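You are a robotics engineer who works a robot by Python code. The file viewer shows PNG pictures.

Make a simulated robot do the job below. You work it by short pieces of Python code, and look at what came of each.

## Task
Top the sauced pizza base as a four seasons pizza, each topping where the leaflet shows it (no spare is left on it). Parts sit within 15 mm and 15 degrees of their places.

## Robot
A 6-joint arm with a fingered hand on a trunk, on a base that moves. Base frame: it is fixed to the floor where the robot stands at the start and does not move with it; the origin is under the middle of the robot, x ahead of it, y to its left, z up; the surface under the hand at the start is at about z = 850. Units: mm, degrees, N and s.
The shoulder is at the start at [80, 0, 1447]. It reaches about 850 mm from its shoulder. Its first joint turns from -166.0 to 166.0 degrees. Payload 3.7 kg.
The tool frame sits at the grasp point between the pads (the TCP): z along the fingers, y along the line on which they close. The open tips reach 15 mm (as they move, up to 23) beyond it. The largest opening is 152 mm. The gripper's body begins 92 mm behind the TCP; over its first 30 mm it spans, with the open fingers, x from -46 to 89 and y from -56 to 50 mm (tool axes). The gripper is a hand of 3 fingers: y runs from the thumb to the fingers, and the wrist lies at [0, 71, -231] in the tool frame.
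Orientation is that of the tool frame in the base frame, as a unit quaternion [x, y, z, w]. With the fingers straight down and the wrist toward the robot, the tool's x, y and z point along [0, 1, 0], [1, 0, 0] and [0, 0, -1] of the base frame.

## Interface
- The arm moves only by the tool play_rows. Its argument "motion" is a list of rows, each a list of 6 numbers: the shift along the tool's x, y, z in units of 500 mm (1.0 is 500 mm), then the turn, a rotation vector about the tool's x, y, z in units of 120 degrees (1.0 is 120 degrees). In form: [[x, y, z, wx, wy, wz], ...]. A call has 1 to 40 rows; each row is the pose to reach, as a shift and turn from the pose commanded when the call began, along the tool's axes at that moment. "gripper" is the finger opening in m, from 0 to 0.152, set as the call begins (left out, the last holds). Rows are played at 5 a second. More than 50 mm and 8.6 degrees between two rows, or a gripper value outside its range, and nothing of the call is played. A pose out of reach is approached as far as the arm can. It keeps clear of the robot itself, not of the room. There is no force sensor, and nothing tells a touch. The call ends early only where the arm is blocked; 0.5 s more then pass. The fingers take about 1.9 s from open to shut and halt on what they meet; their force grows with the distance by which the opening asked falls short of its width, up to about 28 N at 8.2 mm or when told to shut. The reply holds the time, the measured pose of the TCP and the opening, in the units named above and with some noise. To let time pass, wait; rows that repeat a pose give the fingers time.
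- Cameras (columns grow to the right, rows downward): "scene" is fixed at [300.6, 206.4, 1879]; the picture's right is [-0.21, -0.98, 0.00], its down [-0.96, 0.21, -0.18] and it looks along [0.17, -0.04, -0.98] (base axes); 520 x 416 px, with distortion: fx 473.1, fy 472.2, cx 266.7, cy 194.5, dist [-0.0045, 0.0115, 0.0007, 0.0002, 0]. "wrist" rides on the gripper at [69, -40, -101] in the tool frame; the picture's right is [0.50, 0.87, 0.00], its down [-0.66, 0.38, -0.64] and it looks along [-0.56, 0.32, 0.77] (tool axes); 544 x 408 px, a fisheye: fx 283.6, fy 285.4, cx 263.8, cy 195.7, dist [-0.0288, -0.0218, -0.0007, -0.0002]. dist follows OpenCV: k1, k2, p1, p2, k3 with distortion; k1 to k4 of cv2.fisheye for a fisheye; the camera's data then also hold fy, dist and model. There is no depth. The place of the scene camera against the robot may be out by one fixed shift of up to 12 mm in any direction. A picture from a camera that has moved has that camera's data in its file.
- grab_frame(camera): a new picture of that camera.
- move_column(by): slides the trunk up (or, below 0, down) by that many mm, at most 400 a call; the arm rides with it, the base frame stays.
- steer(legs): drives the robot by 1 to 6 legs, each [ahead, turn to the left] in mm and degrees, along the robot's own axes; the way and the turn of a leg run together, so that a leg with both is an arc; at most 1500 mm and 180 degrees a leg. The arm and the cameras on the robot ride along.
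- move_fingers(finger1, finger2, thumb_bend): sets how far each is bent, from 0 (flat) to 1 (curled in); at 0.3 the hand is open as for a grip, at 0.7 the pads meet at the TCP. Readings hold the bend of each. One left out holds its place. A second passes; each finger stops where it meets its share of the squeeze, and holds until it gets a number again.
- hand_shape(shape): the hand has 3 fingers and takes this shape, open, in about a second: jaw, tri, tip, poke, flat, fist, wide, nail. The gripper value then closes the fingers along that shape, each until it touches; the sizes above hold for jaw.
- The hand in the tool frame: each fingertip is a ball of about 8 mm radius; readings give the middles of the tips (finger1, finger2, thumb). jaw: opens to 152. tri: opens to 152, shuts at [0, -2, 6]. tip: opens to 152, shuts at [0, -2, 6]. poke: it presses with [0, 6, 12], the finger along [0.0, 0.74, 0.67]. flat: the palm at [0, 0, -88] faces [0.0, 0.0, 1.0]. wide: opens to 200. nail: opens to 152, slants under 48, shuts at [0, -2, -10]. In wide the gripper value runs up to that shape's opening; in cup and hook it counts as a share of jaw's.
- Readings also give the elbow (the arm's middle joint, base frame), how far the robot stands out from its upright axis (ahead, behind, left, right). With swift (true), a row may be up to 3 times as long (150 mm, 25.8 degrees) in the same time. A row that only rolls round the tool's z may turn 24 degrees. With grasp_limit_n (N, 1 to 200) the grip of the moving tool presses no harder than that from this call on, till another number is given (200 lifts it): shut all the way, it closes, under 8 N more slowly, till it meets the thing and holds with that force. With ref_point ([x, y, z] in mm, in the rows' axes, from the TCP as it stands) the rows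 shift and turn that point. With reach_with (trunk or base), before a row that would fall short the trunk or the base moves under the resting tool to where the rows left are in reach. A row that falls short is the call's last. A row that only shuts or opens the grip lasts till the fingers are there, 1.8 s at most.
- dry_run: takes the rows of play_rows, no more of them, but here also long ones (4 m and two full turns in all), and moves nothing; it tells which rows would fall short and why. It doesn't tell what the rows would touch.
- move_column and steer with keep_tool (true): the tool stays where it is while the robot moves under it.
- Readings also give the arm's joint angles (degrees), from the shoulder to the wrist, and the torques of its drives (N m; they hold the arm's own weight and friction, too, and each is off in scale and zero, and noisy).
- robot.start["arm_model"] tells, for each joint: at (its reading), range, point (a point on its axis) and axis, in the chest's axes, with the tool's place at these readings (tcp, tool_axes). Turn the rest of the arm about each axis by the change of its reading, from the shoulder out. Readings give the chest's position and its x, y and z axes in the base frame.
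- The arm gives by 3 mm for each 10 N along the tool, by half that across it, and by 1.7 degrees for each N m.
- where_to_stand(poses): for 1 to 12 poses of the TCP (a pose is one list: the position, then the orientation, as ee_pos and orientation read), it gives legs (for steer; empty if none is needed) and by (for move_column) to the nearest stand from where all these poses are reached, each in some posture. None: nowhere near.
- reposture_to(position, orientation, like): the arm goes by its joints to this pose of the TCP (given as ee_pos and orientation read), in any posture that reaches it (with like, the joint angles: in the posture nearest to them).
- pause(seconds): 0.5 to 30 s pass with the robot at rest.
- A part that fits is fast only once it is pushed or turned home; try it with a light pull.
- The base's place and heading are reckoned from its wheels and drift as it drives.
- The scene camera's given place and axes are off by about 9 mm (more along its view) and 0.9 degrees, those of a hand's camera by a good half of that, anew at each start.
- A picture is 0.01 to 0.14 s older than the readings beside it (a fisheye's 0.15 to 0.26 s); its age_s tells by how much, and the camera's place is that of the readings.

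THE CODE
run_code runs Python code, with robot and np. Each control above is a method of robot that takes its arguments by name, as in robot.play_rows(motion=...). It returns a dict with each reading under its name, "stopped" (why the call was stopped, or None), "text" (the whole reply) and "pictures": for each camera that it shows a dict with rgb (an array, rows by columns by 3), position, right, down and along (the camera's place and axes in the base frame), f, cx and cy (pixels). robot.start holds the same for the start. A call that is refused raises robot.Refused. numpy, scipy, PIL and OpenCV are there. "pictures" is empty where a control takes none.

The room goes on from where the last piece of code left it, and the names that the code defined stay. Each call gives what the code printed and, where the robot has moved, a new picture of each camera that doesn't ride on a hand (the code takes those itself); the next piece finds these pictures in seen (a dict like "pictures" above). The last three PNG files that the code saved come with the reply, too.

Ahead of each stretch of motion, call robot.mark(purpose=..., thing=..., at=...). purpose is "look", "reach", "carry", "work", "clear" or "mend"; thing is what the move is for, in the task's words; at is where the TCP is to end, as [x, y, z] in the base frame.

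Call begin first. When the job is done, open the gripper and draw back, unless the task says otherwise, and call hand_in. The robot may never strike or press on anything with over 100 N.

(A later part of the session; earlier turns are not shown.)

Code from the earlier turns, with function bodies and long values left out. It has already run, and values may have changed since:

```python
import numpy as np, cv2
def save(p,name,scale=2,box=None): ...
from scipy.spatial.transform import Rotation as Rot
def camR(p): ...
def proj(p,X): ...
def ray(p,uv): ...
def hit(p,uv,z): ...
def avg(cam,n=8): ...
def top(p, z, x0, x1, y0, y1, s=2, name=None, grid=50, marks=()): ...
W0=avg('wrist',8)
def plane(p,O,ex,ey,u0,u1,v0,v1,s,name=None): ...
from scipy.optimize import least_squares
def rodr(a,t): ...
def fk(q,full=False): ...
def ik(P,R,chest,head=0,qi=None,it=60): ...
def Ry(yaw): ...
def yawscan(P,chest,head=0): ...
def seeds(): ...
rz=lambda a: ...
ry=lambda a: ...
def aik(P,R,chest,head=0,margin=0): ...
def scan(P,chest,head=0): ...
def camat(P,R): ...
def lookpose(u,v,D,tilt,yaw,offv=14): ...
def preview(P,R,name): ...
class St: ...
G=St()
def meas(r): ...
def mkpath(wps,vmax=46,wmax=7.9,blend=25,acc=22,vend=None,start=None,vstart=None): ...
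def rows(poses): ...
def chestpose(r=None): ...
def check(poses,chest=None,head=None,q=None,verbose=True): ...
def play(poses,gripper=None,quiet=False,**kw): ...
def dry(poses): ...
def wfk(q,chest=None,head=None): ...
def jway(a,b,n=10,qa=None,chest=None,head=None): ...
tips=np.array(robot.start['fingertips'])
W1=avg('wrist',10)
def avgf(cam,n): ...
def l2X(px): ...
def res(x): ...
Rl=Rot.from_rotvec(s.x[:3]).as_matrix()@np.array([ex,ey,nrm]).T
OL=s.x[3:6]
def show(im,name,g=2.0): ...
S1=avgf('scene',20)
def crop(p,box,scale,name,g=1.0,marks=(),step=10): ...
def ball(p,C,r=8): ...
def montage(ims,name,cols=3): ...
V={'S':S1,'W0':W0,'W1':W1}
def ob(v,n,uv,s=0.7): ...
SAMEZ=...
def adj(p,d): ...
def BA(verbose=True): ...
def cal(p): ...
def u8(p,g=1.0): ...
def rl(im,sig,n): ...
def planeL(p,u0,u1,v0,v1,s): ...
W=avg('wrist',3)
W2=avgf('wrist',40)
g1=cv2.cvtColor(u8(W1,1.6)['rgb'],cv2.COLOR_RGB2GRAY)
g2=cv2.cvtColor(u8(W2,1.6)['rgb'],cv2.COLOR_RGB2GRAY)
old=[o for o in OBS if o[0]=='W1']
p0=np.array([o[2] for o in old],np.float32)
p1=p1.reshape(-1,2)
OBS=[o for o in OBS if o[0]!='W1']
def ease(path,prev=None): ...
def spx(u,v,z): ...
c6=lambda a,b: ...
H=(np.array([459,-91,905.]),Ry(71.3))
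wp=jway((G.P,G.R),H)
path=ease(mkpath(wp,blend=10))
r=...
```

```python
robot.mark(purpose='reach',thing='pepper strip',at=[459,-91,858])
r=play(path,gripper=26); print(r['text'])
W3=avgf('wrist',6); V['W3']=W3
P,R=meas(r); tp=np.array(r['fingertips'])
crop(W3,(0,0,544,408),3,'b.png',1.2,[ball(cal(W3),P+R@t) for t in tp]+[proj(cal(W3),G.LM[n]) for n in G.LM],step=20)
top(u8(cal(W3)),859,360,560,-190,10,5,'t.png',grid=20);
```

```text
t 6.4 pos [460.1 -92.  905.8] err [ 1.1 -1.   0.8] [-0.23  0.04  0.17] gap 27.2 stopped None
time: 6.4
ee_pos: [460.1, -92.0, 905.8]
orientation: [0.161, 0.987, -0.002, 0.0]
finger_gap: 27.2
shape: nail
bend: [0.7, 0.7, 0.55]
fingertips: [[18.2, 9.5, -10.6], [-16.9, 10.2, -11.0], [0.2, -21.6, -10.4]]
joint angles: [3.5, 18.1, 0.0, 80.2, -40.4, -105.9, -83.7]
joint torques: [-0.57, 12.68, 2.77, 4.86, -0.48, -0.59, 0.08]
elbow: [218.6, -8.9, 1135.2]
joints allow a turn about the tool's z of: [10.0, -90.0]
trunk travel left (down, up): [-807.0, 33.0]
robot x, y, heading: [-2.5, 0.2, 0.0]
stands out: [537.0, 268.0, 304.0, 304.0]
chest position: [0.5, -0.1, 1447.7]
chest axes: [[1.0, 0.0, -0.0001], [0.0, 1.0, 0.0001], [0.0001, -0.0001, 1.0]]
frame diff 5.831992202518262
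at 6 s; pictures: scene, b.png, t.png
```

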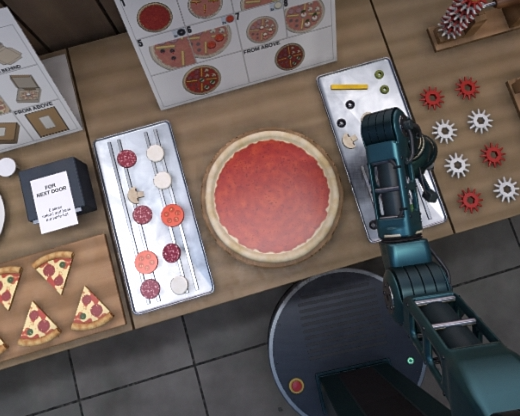

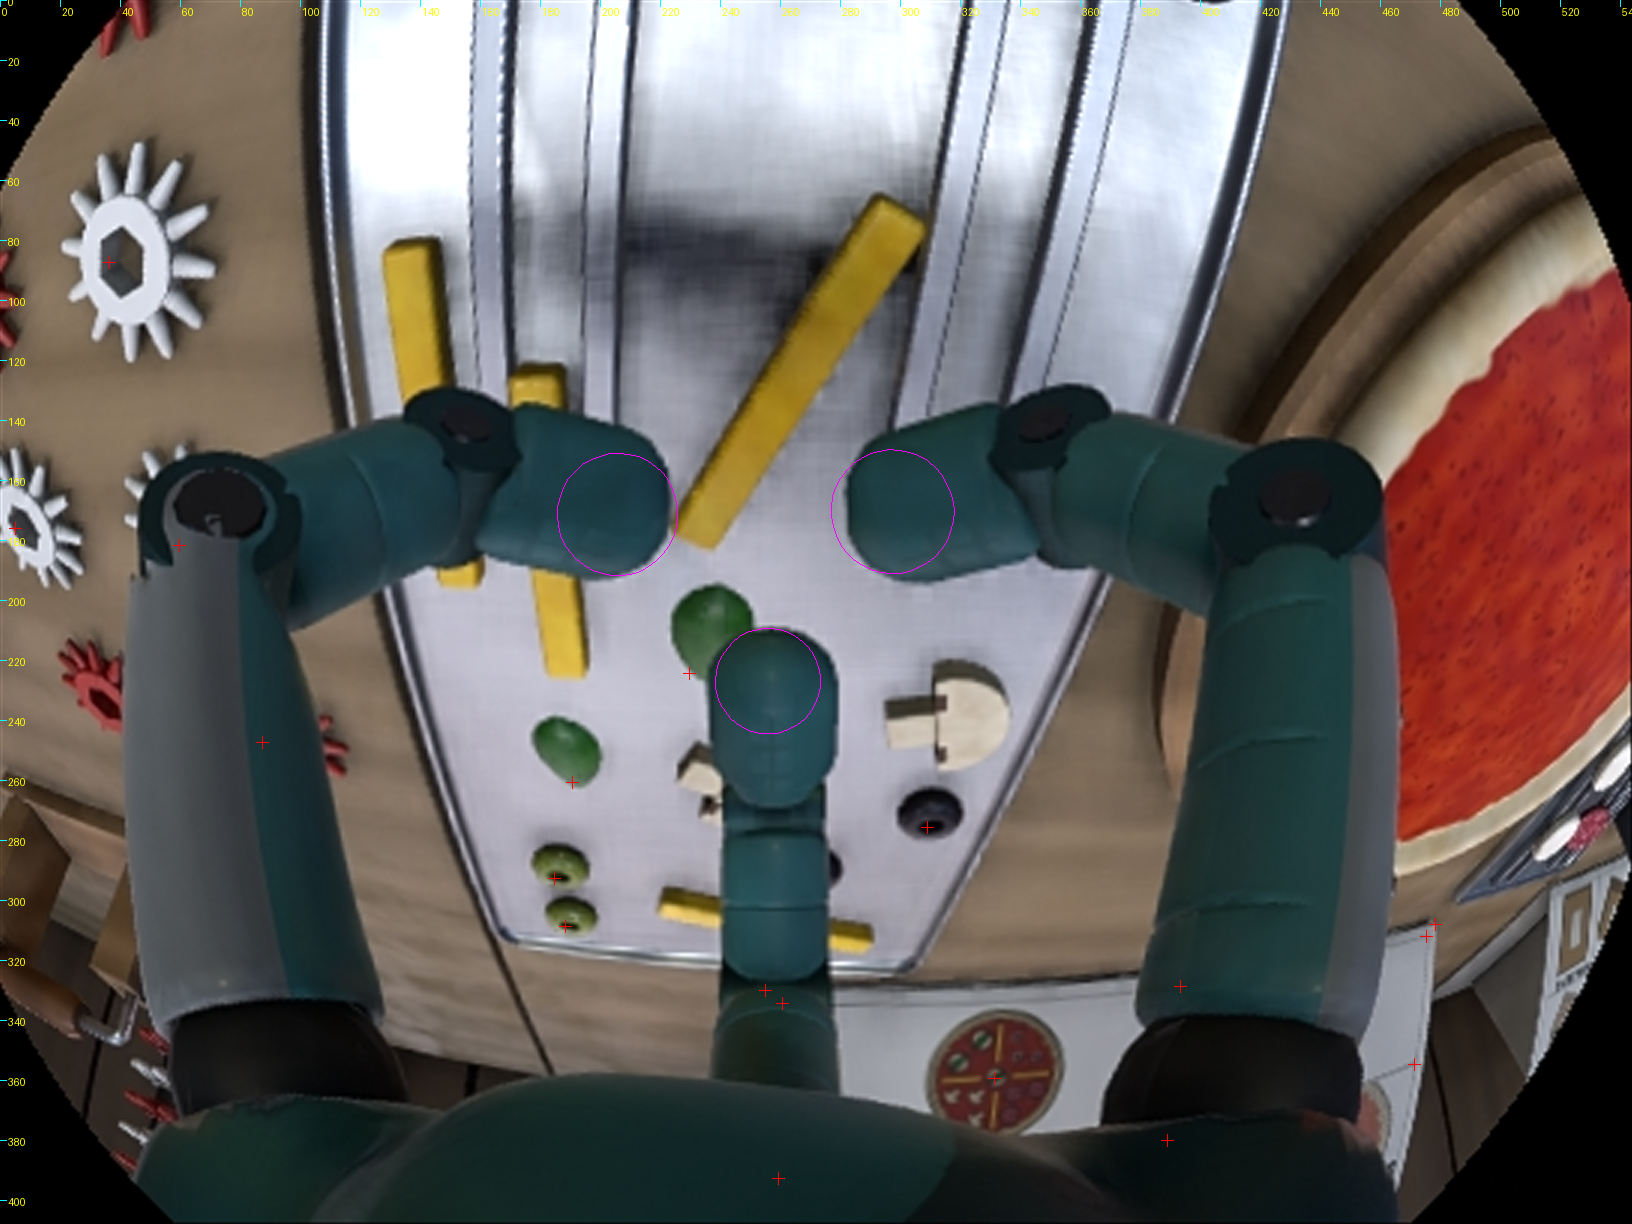

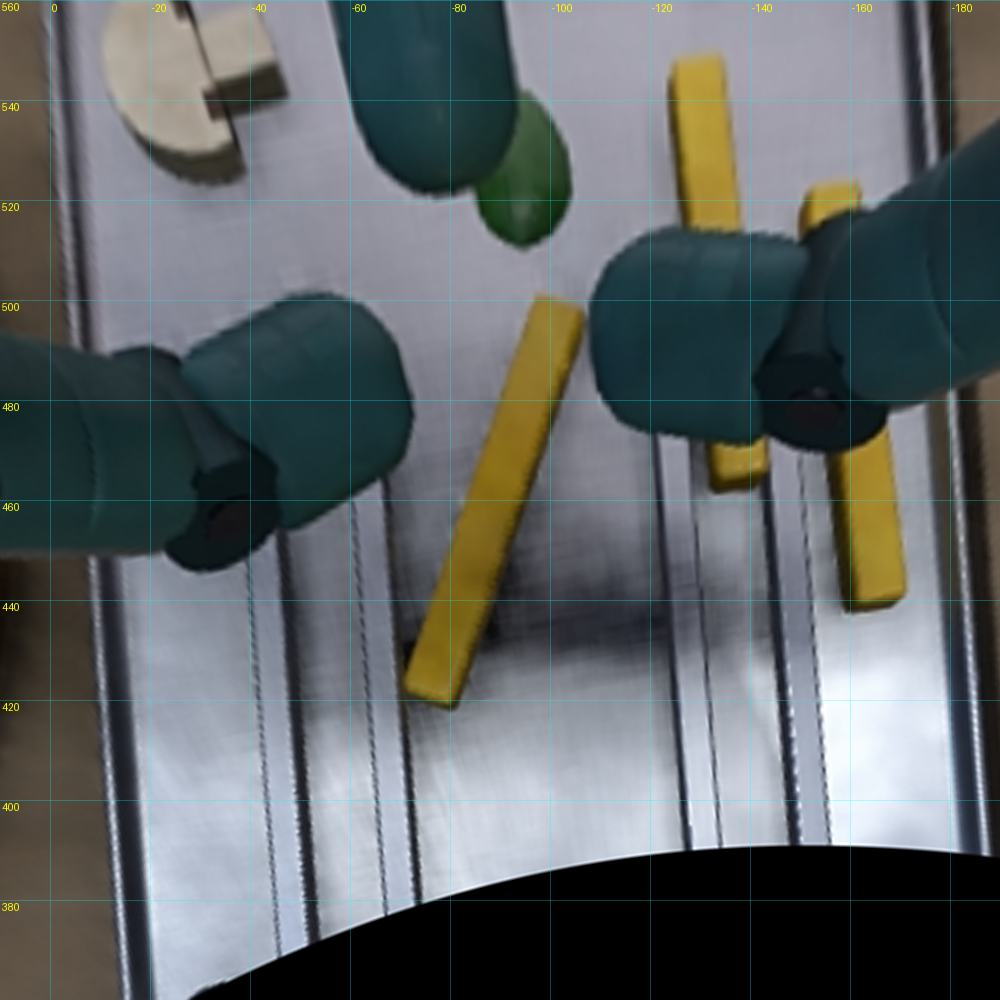

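```python
montage([crop(W3,b,8,None,1.2) for b in ((165,225,235,320),(280,210,350,305),(115,60,200,155))],'a.png')
montage([crop(W0,b,8,None,1.2) for b in ((345,0,455,70),(345,70,455,140),(165,40,275,110),(115,80,225,150))],'b.png',2)
def toolray(p,uv):
    c=adj(camat(np.zeros(3),np.eye(3)),G.dw); return c['position'],ray(c,uv)[0]
for nm,uv in (('distal',(350,141)),('mid',(431,166)),('distal open',(434,102.5)),('mid open',(457,164))):
    o,d=toolray(None,uv); n=np.array([.5,-.866,0]); t=(10-o@n)/(d@n); X=o+t*d; print(nm,'radial',X@[.866,.5,0],'z',X[2])
```

```text
distal radial 43.76824533475936 z -21.619180627924763
mid radial 61.104040616280386 z -48.49139132121876
distal open radial 78.112734049857 z -21.301672108333122
mid open radial 67.8351829464769 z -52.03718067318902
at 6 s; pictures: b.png
```

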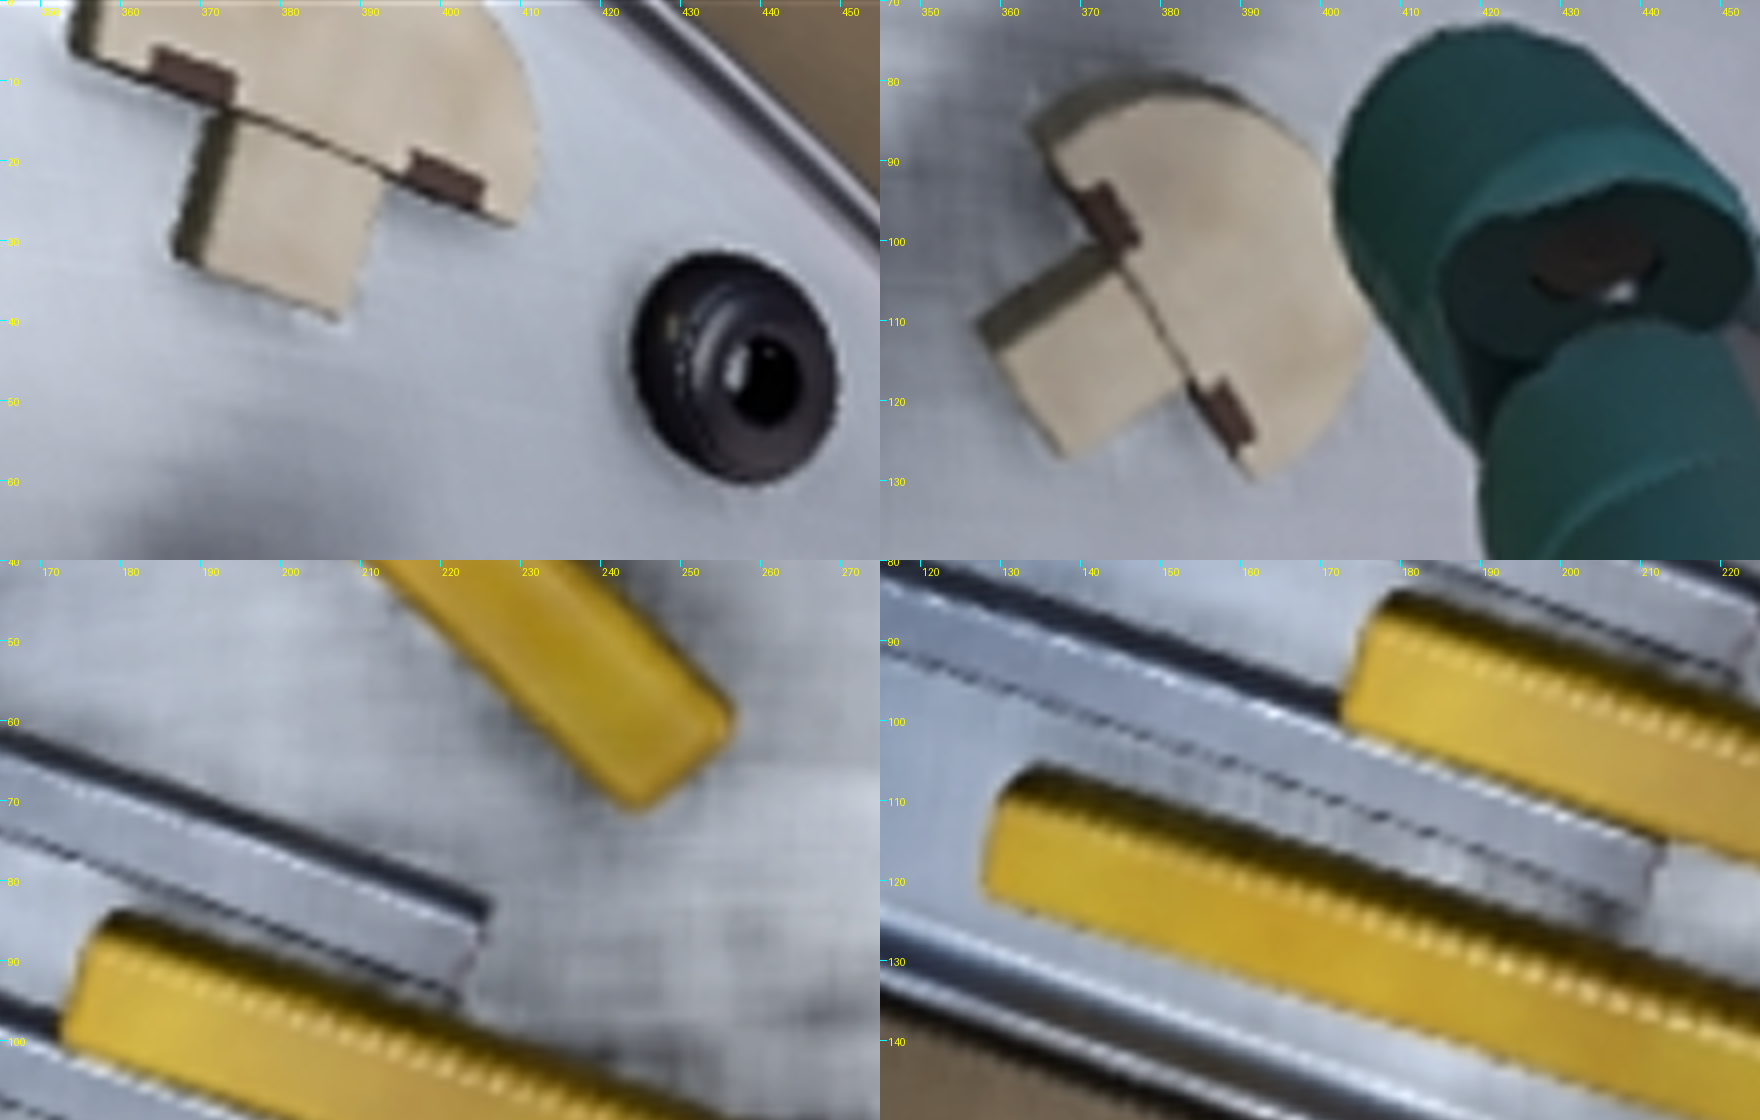

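View /workdir/runs/start0/a.png

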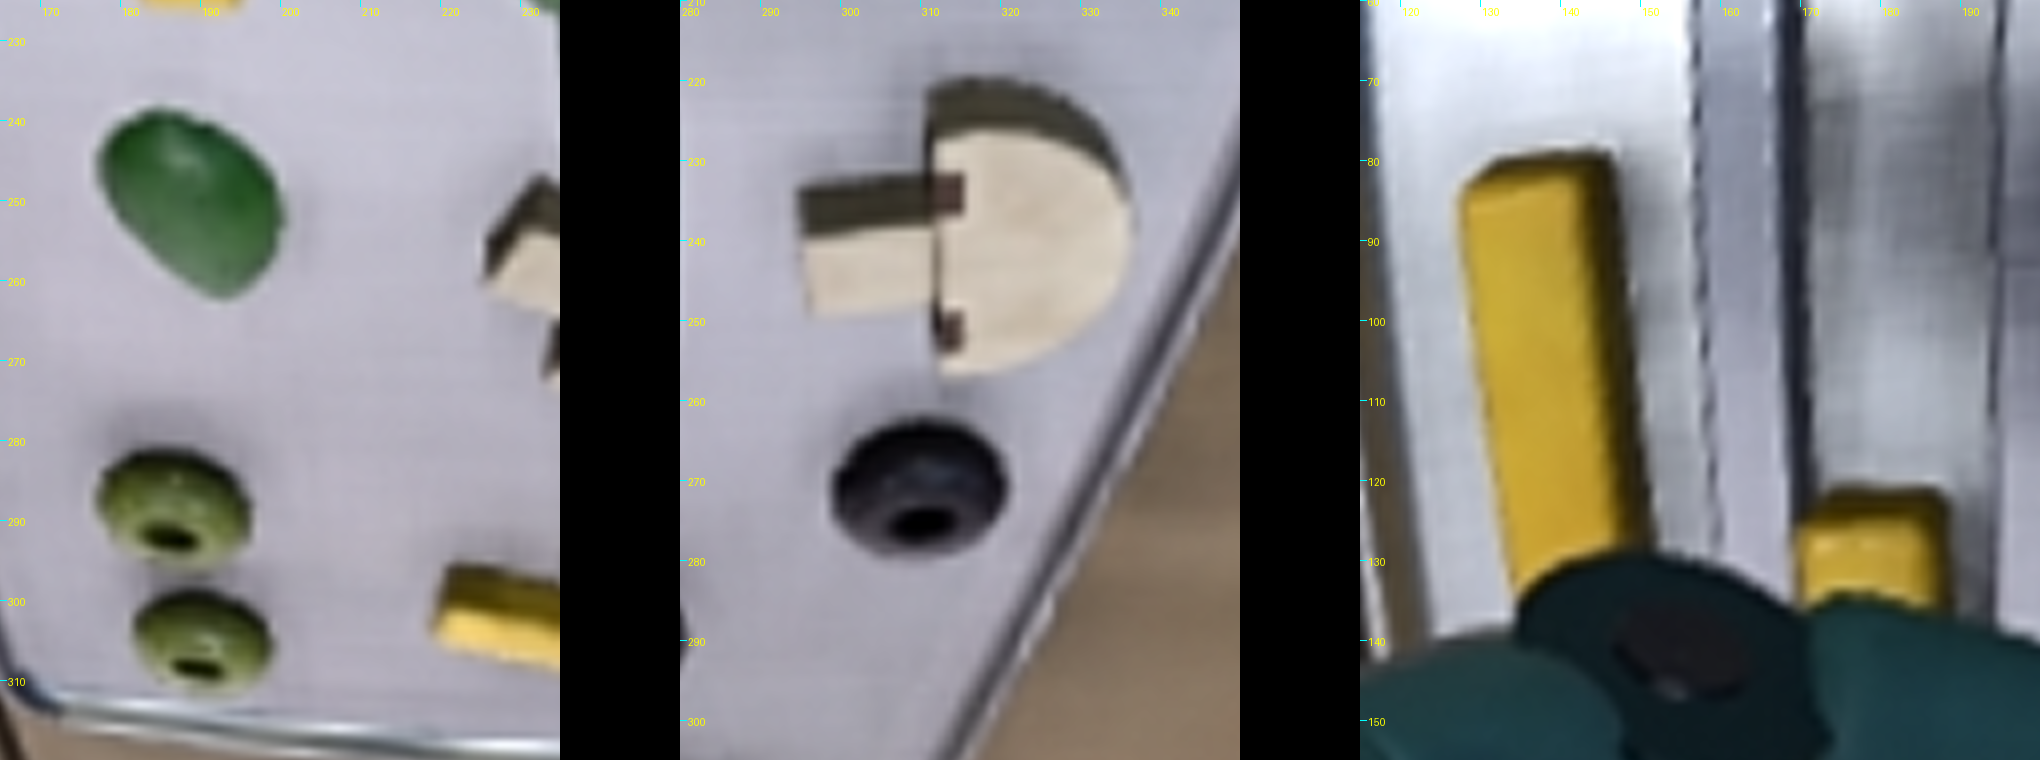

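```python
for n,a,b in (('m1a',(370.4,33.5),(295.4,239.6)),('m1b',(387.6,40),(296,249.6)),('m1a0',(366.4,31.2),(294.4,233.1)),('m1c',(409.5,28.3),(312.5,256.8))):
    ob('W0',n,a,0.5); ob('W3',n,b,0.5)
for n,a in dict(bo2=(310.3,275.3),go1=(186,292),go2=(189.7,308.3),lB=(193,262.3),gw2=(40.5,87),fa=(331.8,359)).items(): ob('W3',n,a,0.7)
SAMEZ+=[('m1a','m1b',.3),('m1a','m1c',.3)]
BA()
print()
for nm,p in (('W0',W0),('W3',W3)): top(u8(cal(p)),860,420,620,-190,10,4,nm+'.png',grid=20)
```

```text
dw [-0.34  0.19 -0.43  3.95  4.39  2.67] [0.21 0.25 0.13 0.81 0.73 0.82]
ds [ 0.62  0.15  0.25 -3.43  6.22 -2.84] [0.34 0.31 0.17 5.87 6.43 4.56]
rms 0.5039686650114054
tips [ 0.2  1.4 -0.  -0.6  1.5  0.9  2.   0.9 -1.3 -1.4]
LBL [703.8 372.6 856.5] 1.8 | LBR [738.8 -44.5 856.4] 1.8 | bo2 [590.2 -19.9 862.1] 1.6 | fa [753.4  65.6 893.1] 2.0 | g0 [709.8 366.6 860.8] 2.0 | g1 [726.2 164.8 860.8] 3.5 | g2 [742.5 -36.4 860.9] 2.1 | g3 [750.3 367.  937.7] 1.5 | g4 [767.7 168.2 936.8] 1.9 | g5 [784.6 -30.6 937.8] 1.5 | g6 [ 811.5  171.5 1013.3] 1.3 | go1 [ 647.  -133.8  862.1] 1.7 | go2 [ 684.6 -131.1  862.3] 1.6 | gr1 [ 606.3 -236.7  858.6] 1.9 | gr2 [ 449.3 -334.4  858.7] 2.0 | gw1 [ 524.5 -243.   858.7] 2.0 | gw2 [ 442.9 -248.7  858.6] 1.9 | gw3 [ 531.  -327.6  858.6] 2.0 | lA [548.2 -96.4 852.9] 2.1 | lB [ 604.2 -127.8  852.9] 2.0 | lC [ 374.4 -140.6  865. ] 2.6 | m1a [546.3 -47.  860.5] 1.6 | m1a0 [546.1 -46.9 853.5] 1.8 | m1b [557.7 -43.2 860.6] 1.6 | m1c [564.9 -26.4 860.6] 1.6 |
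at 6 s; pictures: W0.png, W3.png
```

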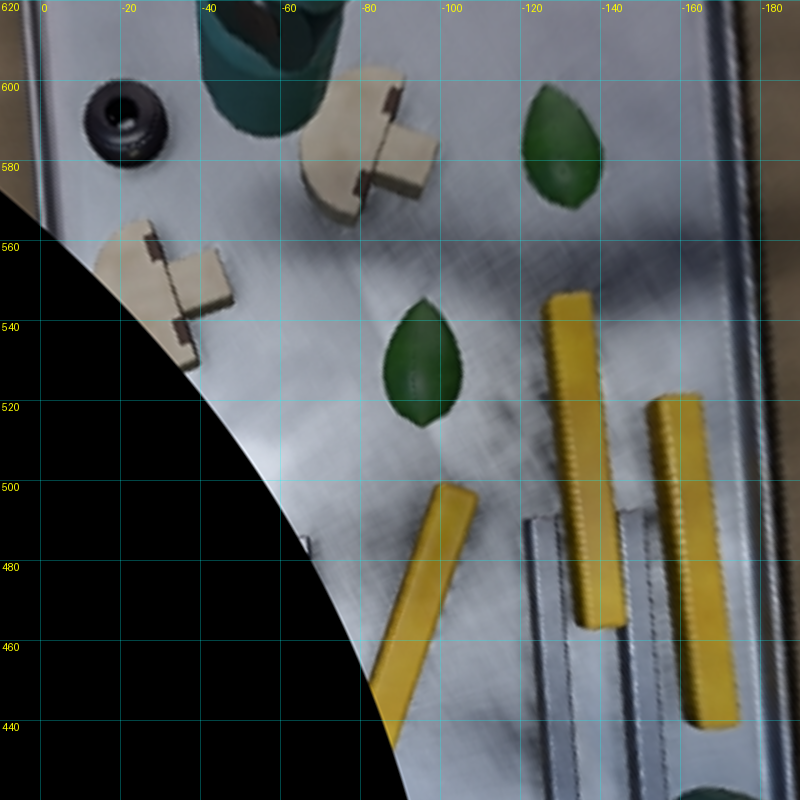

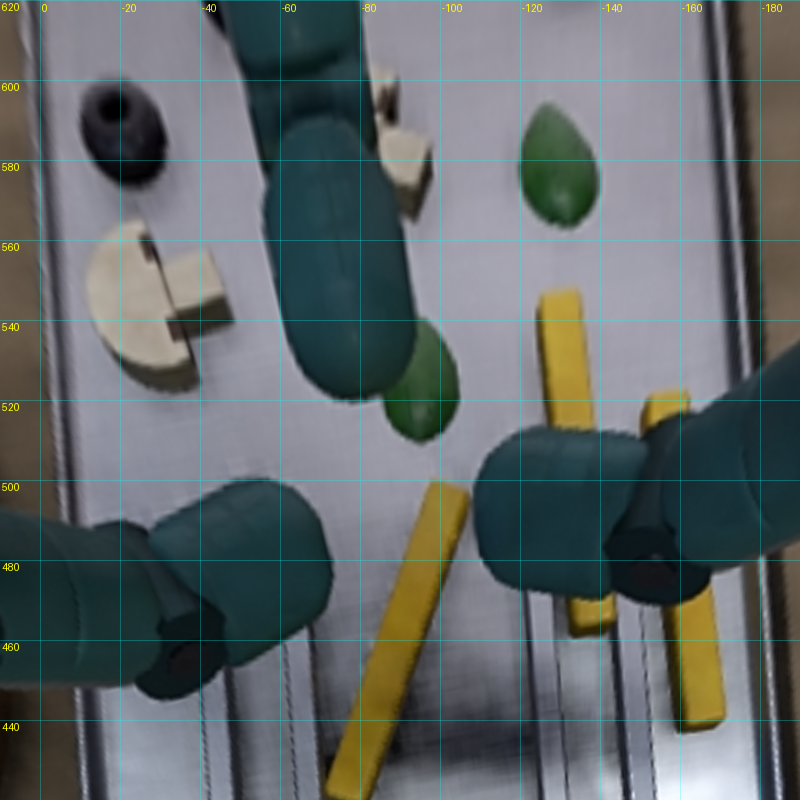

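```python
def sync(k=0.6,kz=None):
    P,R=meas(G.last); e=P-G.P; e[2]*= (k if kz is None else kz)/k
    G.P=G.P+k*e; G.R=Rot.from_rotvec(0.4*Rot.from_matrix(R@G.R.T).as_rotvec()).as_matrix()@G.R
def dirv(a): return np.array([np.cos(np.radians(a)),np.sin(np.radians(a)),0])
def state(r=None):
    r=r or G.last; print('tips',r['fingertips'],'bend',r['bend'],'tq',r['joint torques'],'gap',r['finger_gap'])
def down(P,R,last=(5,1.5),vmax=22,mid=None):
    """align over P while still high, then straight down, slowing at the end"""
    P=np.array(P,float); h=G.P[2]-P[2]
    wp=[(P+[0,0,min(22,h*0.5)],R),(P,R)]
    return mkpath(wp,vmax=vmax,blend=8,acc=10,vend=3,vstart=10)
G.P+=np.array([0.5,-1.0,0.2])
c=np.array([459.5,-90.0,0]); yaw=71.6
T=c+12*dirv(-18.4)+5*dirv(yaw); T[2]=850
path=down(T,Ry(yaw)); print([p.round(1) for p,_ in path]); check(path)
robot.mark(purpose='reach',thing='pepper strip',at=[float(x) for x in T.round()])
r=play(path); state()
W=avgf('wrist',4); P,R=meas(r)
crop(W,(120,60,400,300),5,'b.png',1.2,[ball(cal(W),P+R@t) for t in np.array(r['fingertips'])],step=20);
```

```text
[array([463. , -91.2, 896.3]), array([469.9, -89.6, 878.5]), array([472.5, -89. , 862.5]), array([472.5, -89. , 852.9]), array([472.5, -89. , 850. ])]
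n 5 q end [  3.  22.   0.  62. -38. -95. -74.] min [   3.   19.    0.   62.  -40. -104.  -82.] max [  3.  22.   0.  77. -38. -95. -74.]
t 7.9 pos [471.1 -88.7 855.1] err [-1.4  0.3  5.1] [ 0.11 -0.02 -0.13] gap 26.2 stopped None
tips [[17.6, 10.1, -13.3], [-17.9, 9.9, -9.9], [0.2, -21.6, -10.4]] bend [0.71, 0.69, 0.55] tq [0.1, 9.98, 3.11, 3.74, 0.34, 0.21, 0.3] gap 26.2
frame diff 1.1679357098231449
at 8 s; pictures: scene, b.png
```

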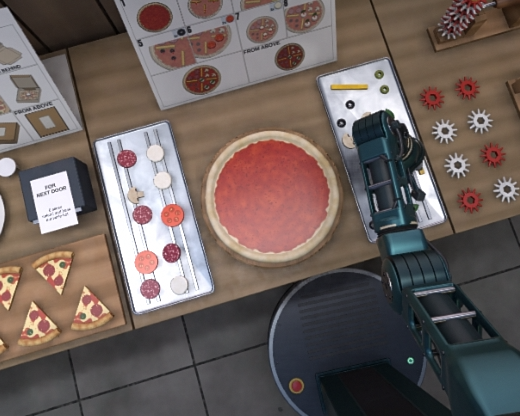

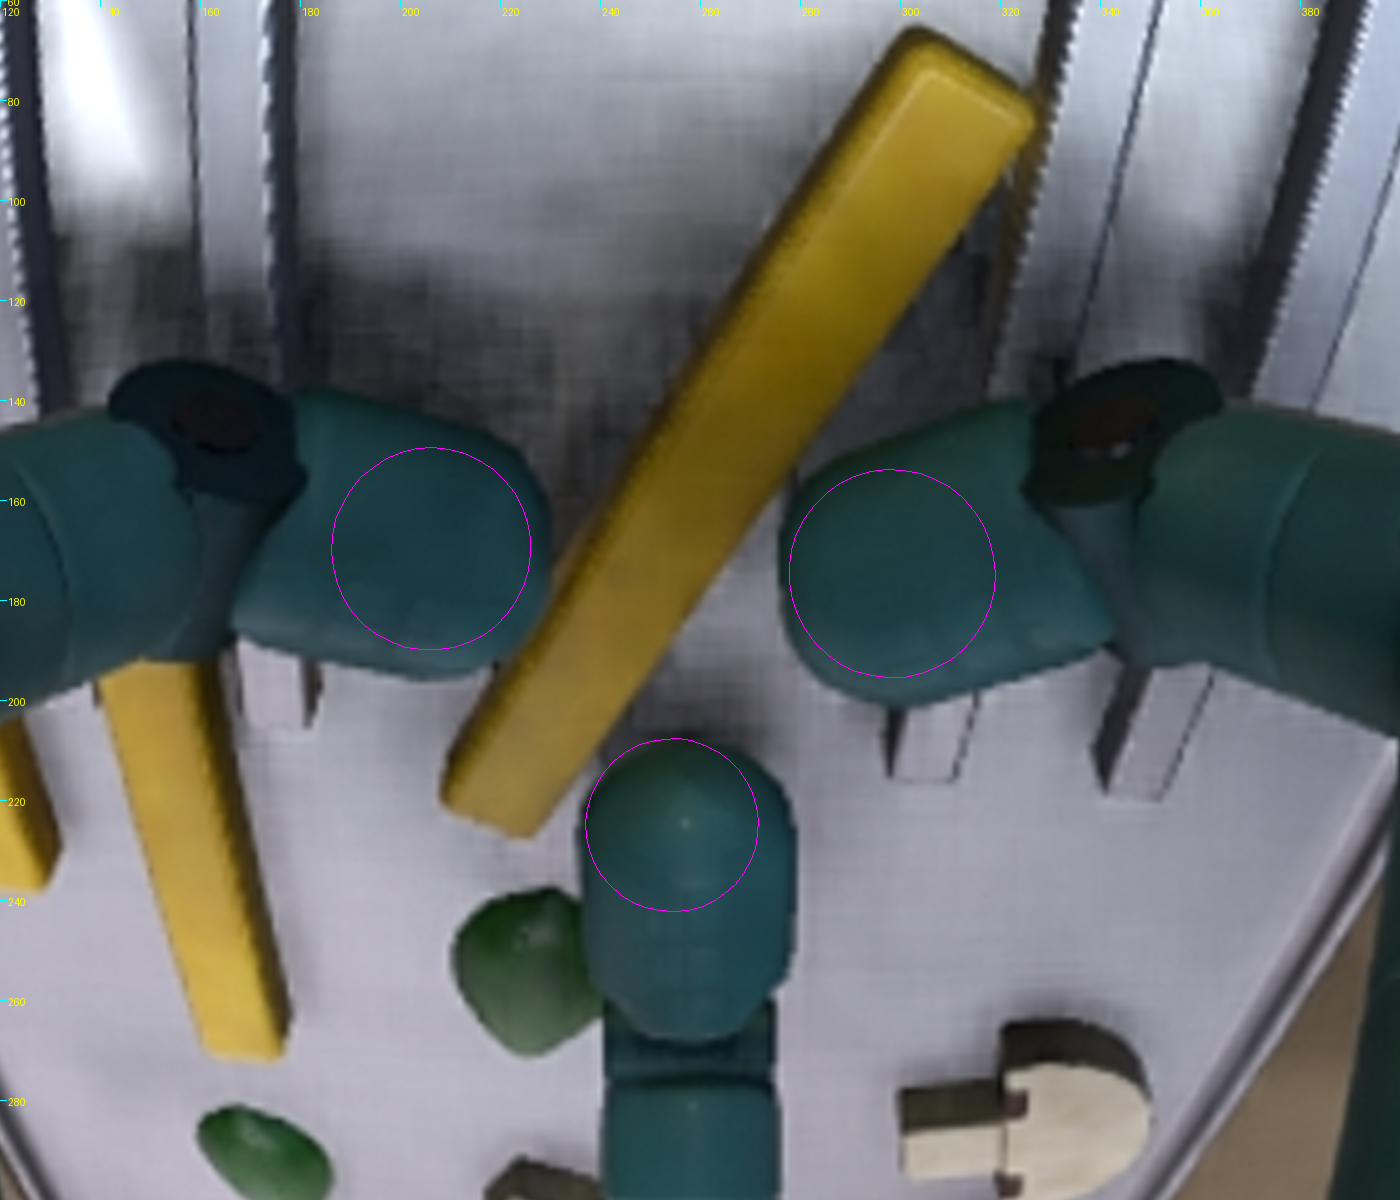

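```python
W4=avgf('wrist',8); V['W4']=W4
montage([crop(W4,b,10,None,1.2) for b in ((285,185,365,235),(285,255,365,325),(140,170,220,240),(130,260,210,330))],'a.png',2)
print(R.T@(W4['position']-P))
top(u8(cal(W4)),859,420,620,-190,10,5,'t.png',grid=20);
```

```text
frame diff 2.335694204152249
[  68.27375279  -38.80873291 -101.05482141]
at 8 s; pictures: a.png, t.png
```

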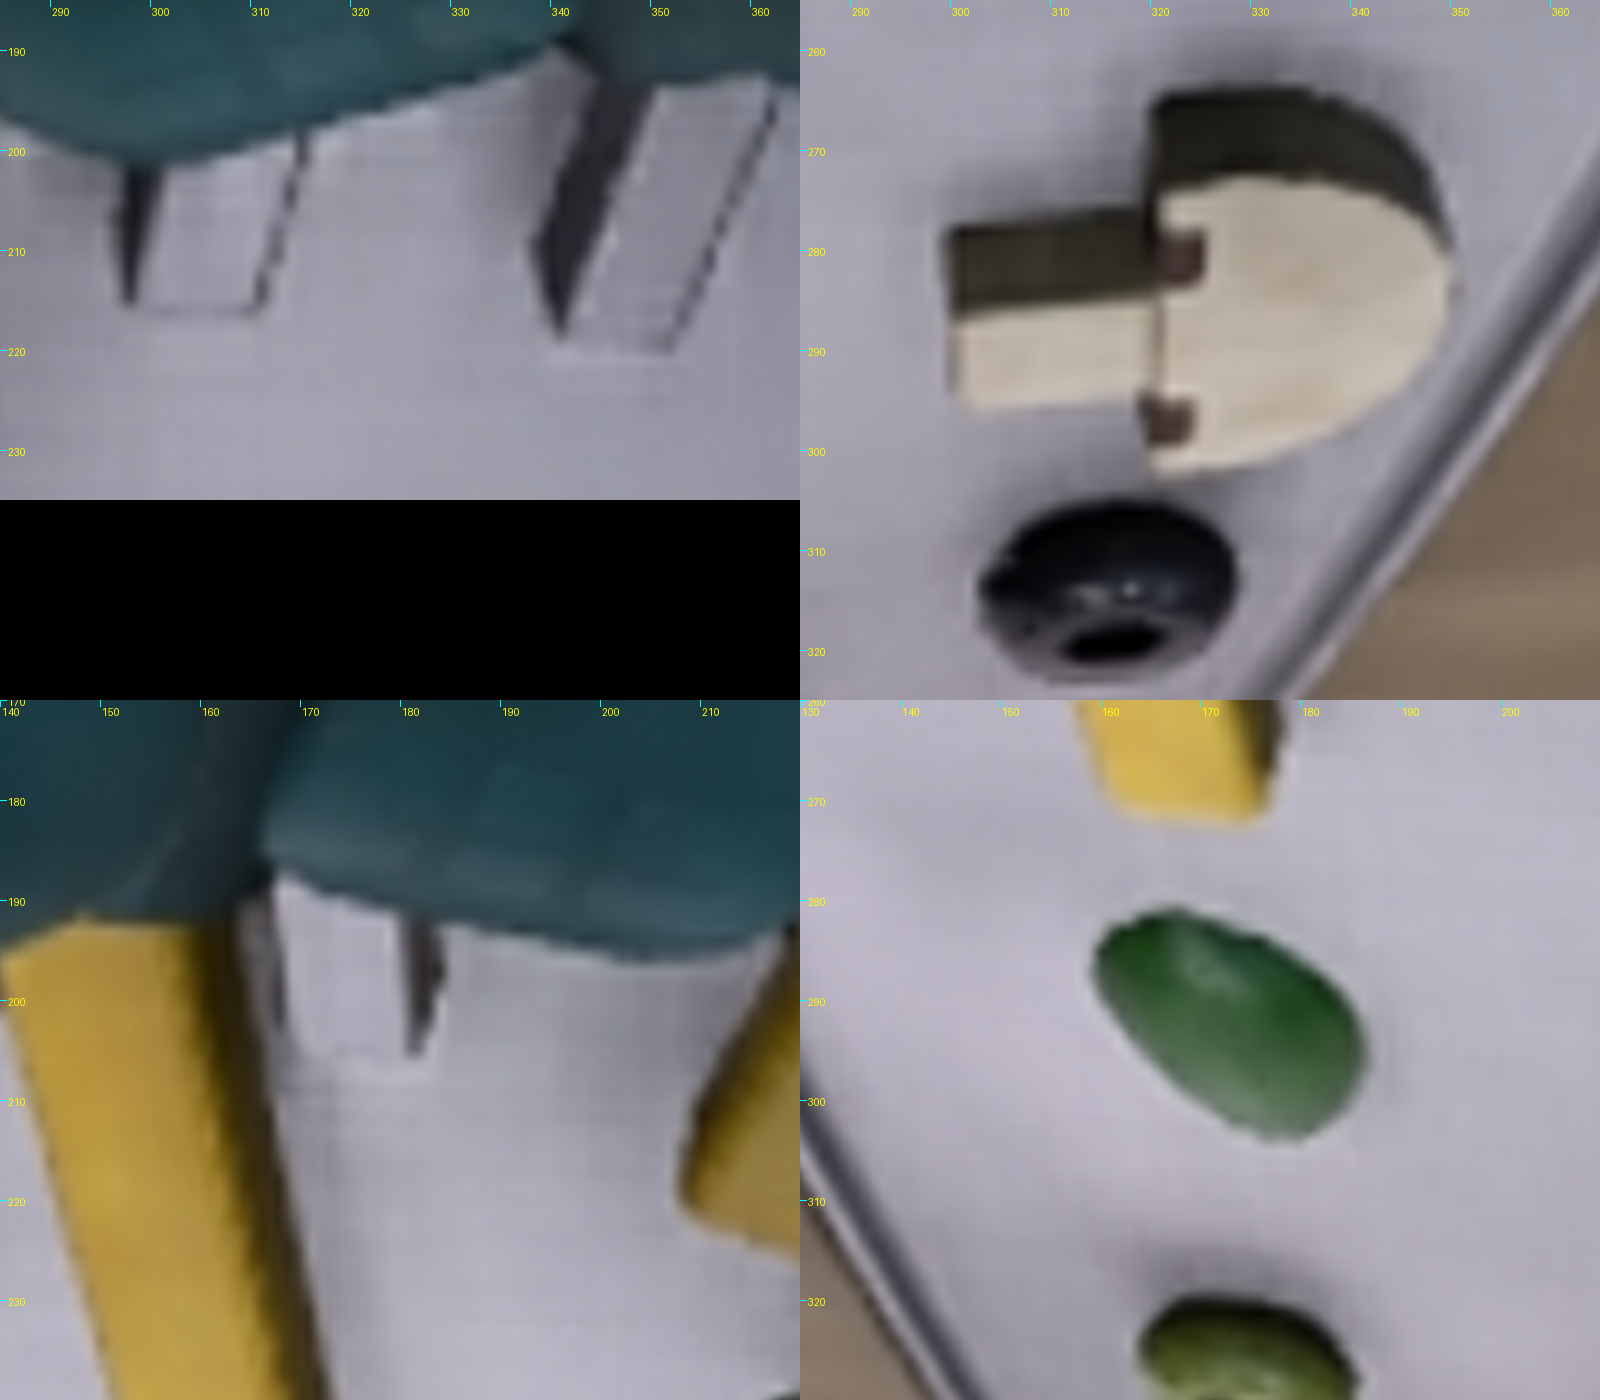

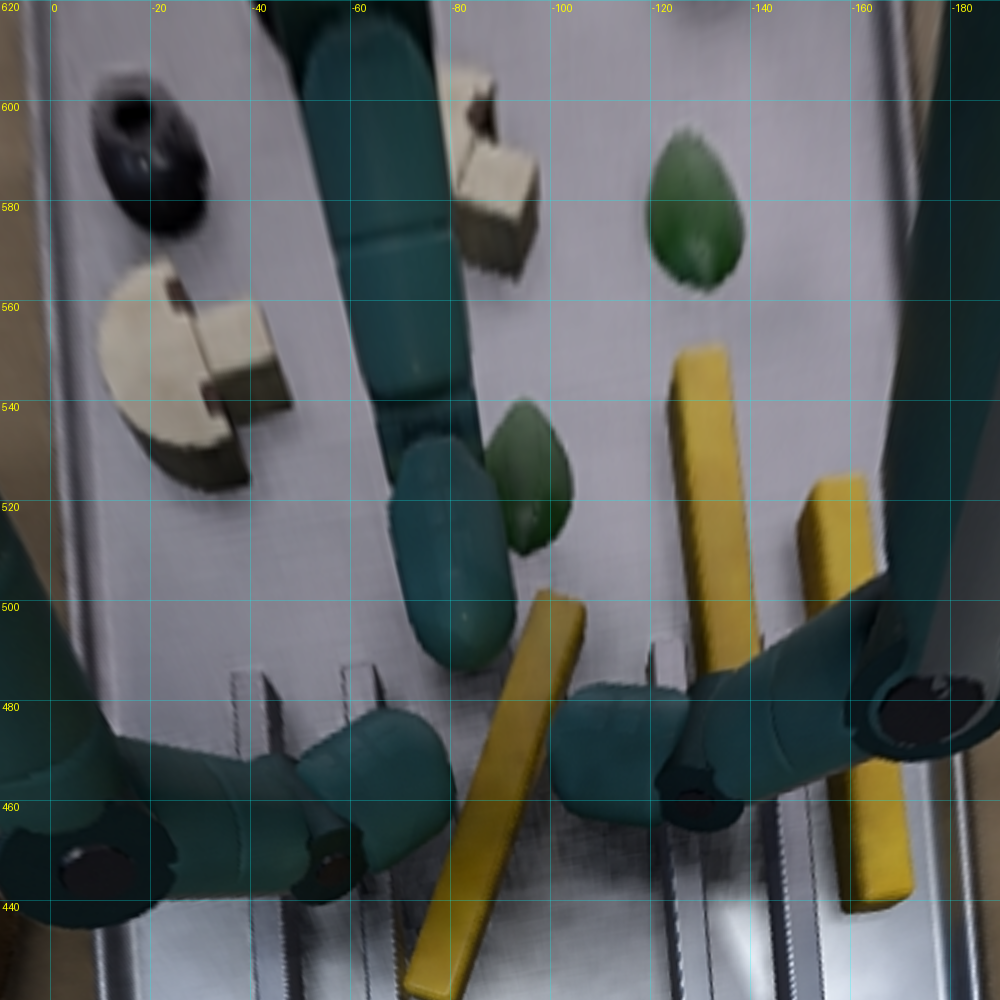

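```python
for n,a in dict(m1a=(300.4,286.7),m1b=(300.8,296),m1a0=(299.3,277.7),m1c=(320.4,302.9),bo2=(316.5,319.3)).items(): ob('W4',n,a,0.6)
BA(); print()
def vheight(p,bot,topuv,z0):
    B=hit(p,bot,z0); s=least_squares(lambda h: proj(p,B+[0,0,h[0]])-np.array(topuv),[5.]); return B.round(1),s.x.round(1)
zf=G.LM['m1a0'][2]
print(vheight(cal(W4),(338,209.5),(341,219.5),zf),vheight(cal(W4),(184.3,197),(182,205.7),zf),vheight(cal(W4),(299.3,277.7),(300.4,286.7),zf))
print([ (P+R@t).round(1) for t in np.array(G.last['fingertips'])])
```

```text
dw [-0.38  0.15 -0.45  3.71  4.47  2.52] [0.21 0.24 0.13 0.77 0.73 0.82]
ds [ 0.64  0.17  0.25 -2.9   5.82 -2.08] [0.34 0.31 0.17 5.82 6.38 4.38]
rms 0.4983183700681441
tips [ 0.2  1.5  0.1 -0.6  1.7  0.9  2.   0.8 -1.2 -1.4]
LBL [703.3 372.3 856.9] 1.8 | LBR [738.3 -44.3 856.8] 1.8 | bo2 [590.  -19.8 862.3] 1.4 | fa [752.8  65.6 893.5] 1.9 | g0 [709.3 366.3 861.1] 2.0 | g1 [725.8 164.7 861. ] 3.4 | g2 [742.  -36.2 861.2] 2.0 | g3 [749.9 366.6 937.9] 1.5 | g4 [767.2 168.1 937. ] 1.8 | g5 [784.1 -30.4 938. ] 1.5 | g6 [ 811.   171.3 1013.3] 1.3 | go1 [ 646.7 -133.6  862.4] 1.5 | go2 [ 684.2 -130.8  862.5] 1.5 | gr1 [ 606.  -236.4  858.8] 1.9 | gr2 [ 449.2 -333.9  858.9] 2.0 | gw1 [ 524.3 -242.7  858.8] 2.0 | gw2 [ 442.8 -248.4  858.7] 1.9 | gw3 [ 530.8 -327.1  858.8] 2.0 | lA [547.9 -96.2 853.1] 2.0 | lB [ 603.9 -127.5  853.2] 1.9 | lC [ 374.4 -140.4  865.3] 2.6 | m1a [545.9 -46.8 861. ] 1.3 | m1a0 [545.8 -46.8 853.8] 1.4 | m1b [557.3 -43.  861. ] 1.3 | m1c [564.5 -26.2 861.1] 1.3 | 
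(array([484.1, -43.7, 853.8]), array([7.2])) (array([ 490.4, -120.4,  853.8]), array([6.3])) (array([545.9, -46.4, 853.8]), array([7.1]))
[array([457.6, -73.6, 868.4]), array([491.2, -85. , 865. ]), array([ 464. , -109.1,  865.5])]
at 8 s; pictures: none, as the robot has not moved
```

```python
T2=G.P+6*dirv(-18.4); T2[2]=850.3
r=play([(G.P+0.6*(T2-G.P),G.R),(T2,Ry(yaw))]); state()
P,R=meas(r); print([ (P+R@t).round(1) for t in np.array(G.last['fingertips'])])
```

```text
t 8.8 pos [476.9 -92.5 856.5] err [-1.3 -1.6  6.2] [0.26 0.19 0.1 ] gap 26.0 stopped None
tips [[17.5, 10.7, -11.4], [-17.9, 9.9, -9.9], [0.2, -21.6, -10.4]] bend [0.7, 0.69, 0.55] tq [-1.21, 10.35, 2.97, 3.92, 0.81, 0.6, 0.52] gap 26.0
[array([463.7, -76.9, 868. ]), array([497. , -88.8, 866.4]), array([ 470. , -113. ,  866.8])]
at 9 s; pictures: scene
```

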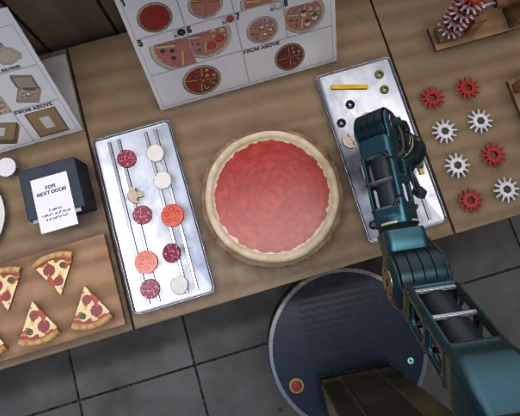

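```python
T3=G.P+1.5*dirv(yaw)-1.0*dirv(-18.4); T3[2]=851.0
r=play([(T3,Ry(yaw))]*3,gripper=0,grasp_limit_n=5); state()
P,R=meas(r); print([ (P+R@t).round(1) for t in np.array(G.last['fingertips'])])
def wview(name='b.png',box=(120,60,400,300),g=1.2,n=3):
    W=avgq(n); P,R=meas(G.last)
    crop(W,box,5,name,g,step=20); return W
def avgq(n=4,cam='wrist'):
    fs=[robot.grab_frame(camera=cam)['pictures'][cam] for i in range(n)]
    p=dict(fs[-1]); p['rgb']=np.mean([f['rgb'].astype(np.float32) for f in fs],0).astype(np.float32); return p
W=wview()
```

```text
t 10.0 pos [477.1 -88.2 854.3] err [-0.6  1.   3.3] [ 0.09 -0.13 -0.02] gap 14.8 stopped None
tips [[11.8, 7.1, -12.1], [-10.2, 5.1, -8.9], [-0.1, -19.1, -10.4]] bend [0.73, 0.73, 0.56] tq [-0.78, 10.85, 3.12, 4.24, 0.22, -0.07, 0.23] gap 14.8
[array([468.1, -77.8, 866.4]), array([488.4, -86.6, 863.2]), array([ 471.1, -106.4,  864.7])]
at 10 s; pictures: scene, b.png
```

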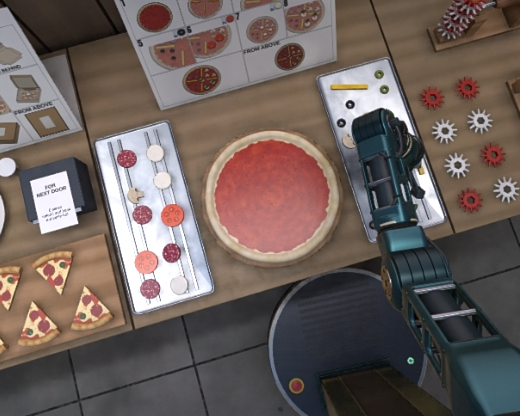

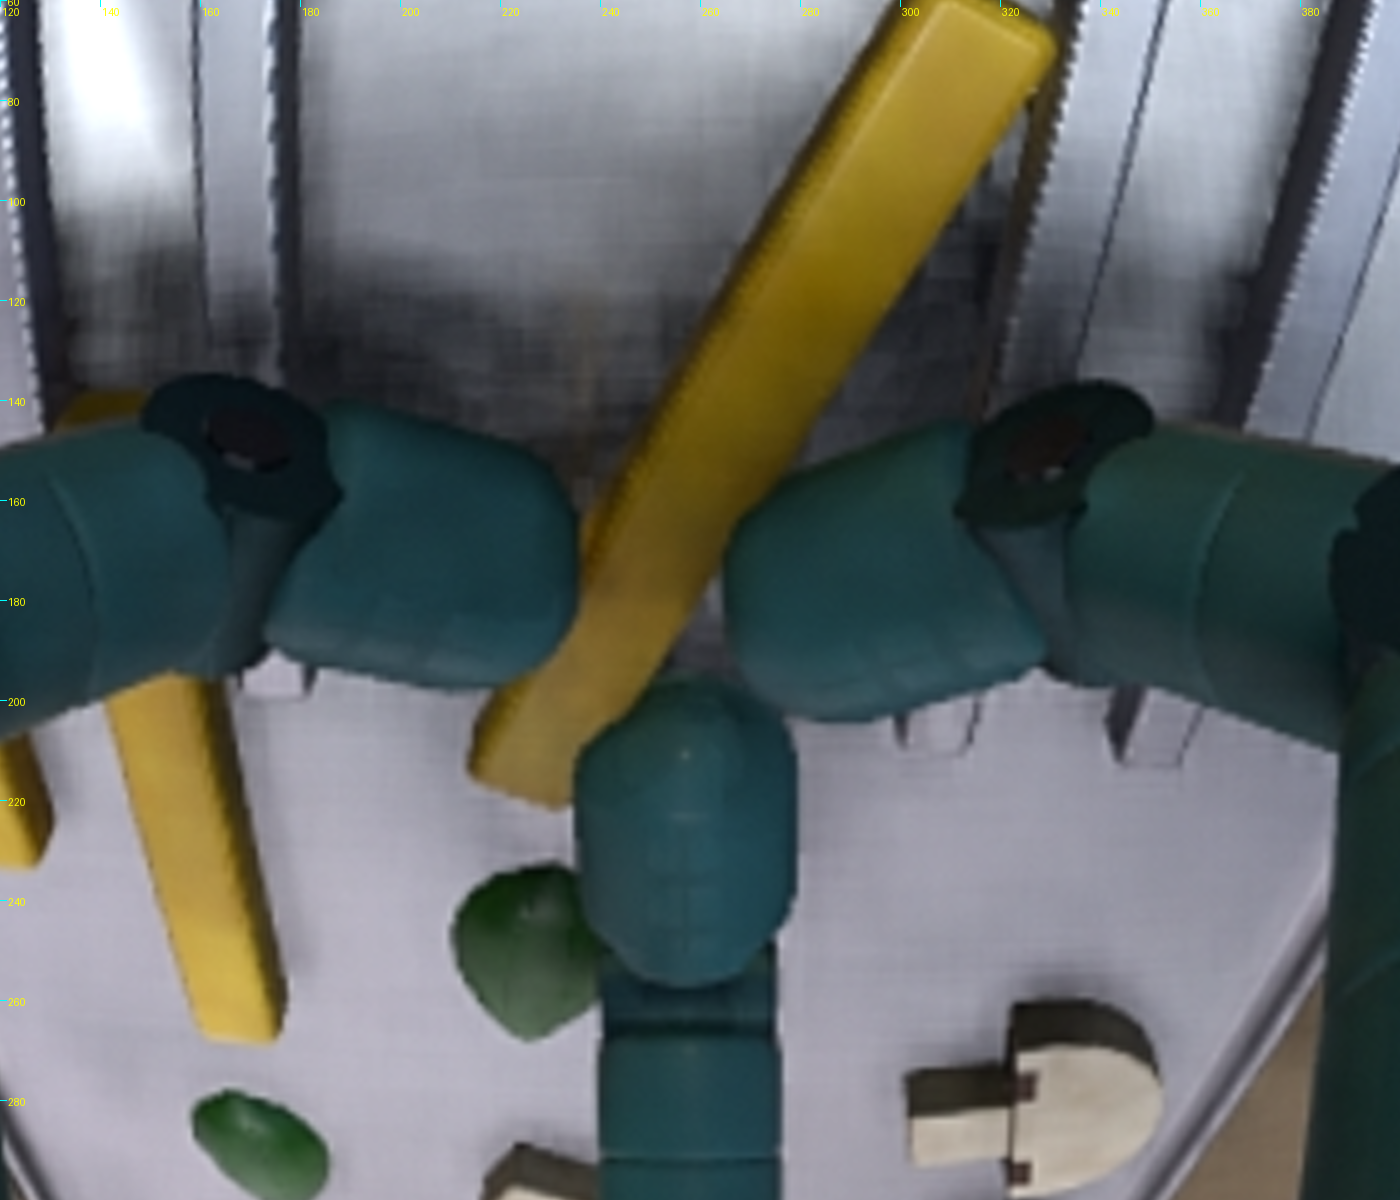

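```python
robot.mark(purpose='carry',thing='pepper strip',at=[448,255,872])
p0=G.P.copy()
r=play(ease([(p0+[0,0,h],G.R) for h in (7,15,23,33,40)])); state()
W5=wview(box=(120,20,400,260))
S2=avgq(10,'scene')
top(u8(cal(S2)),868,280,640,-10,350,3.5,'t.png');
```

```text
t 11.5 pos [477.2 -88.5 891. ] err [-0.5  0.7  0. ] [-0.13 -0.09 -0.13] gap 12.0 stopped None
tips [[10.4, 6.6, -11.7], [-7.2, 4.4, -9.3], [-0.1, -19.1, -10.4]] bend [0.74, 0.74, 0.57] tq [-0.71, 12.69, 3.21, 5.43, -0.32, -0.5, 0.0] gap 12.0
at 12 s; pictures: scene, b.png, t.png
```

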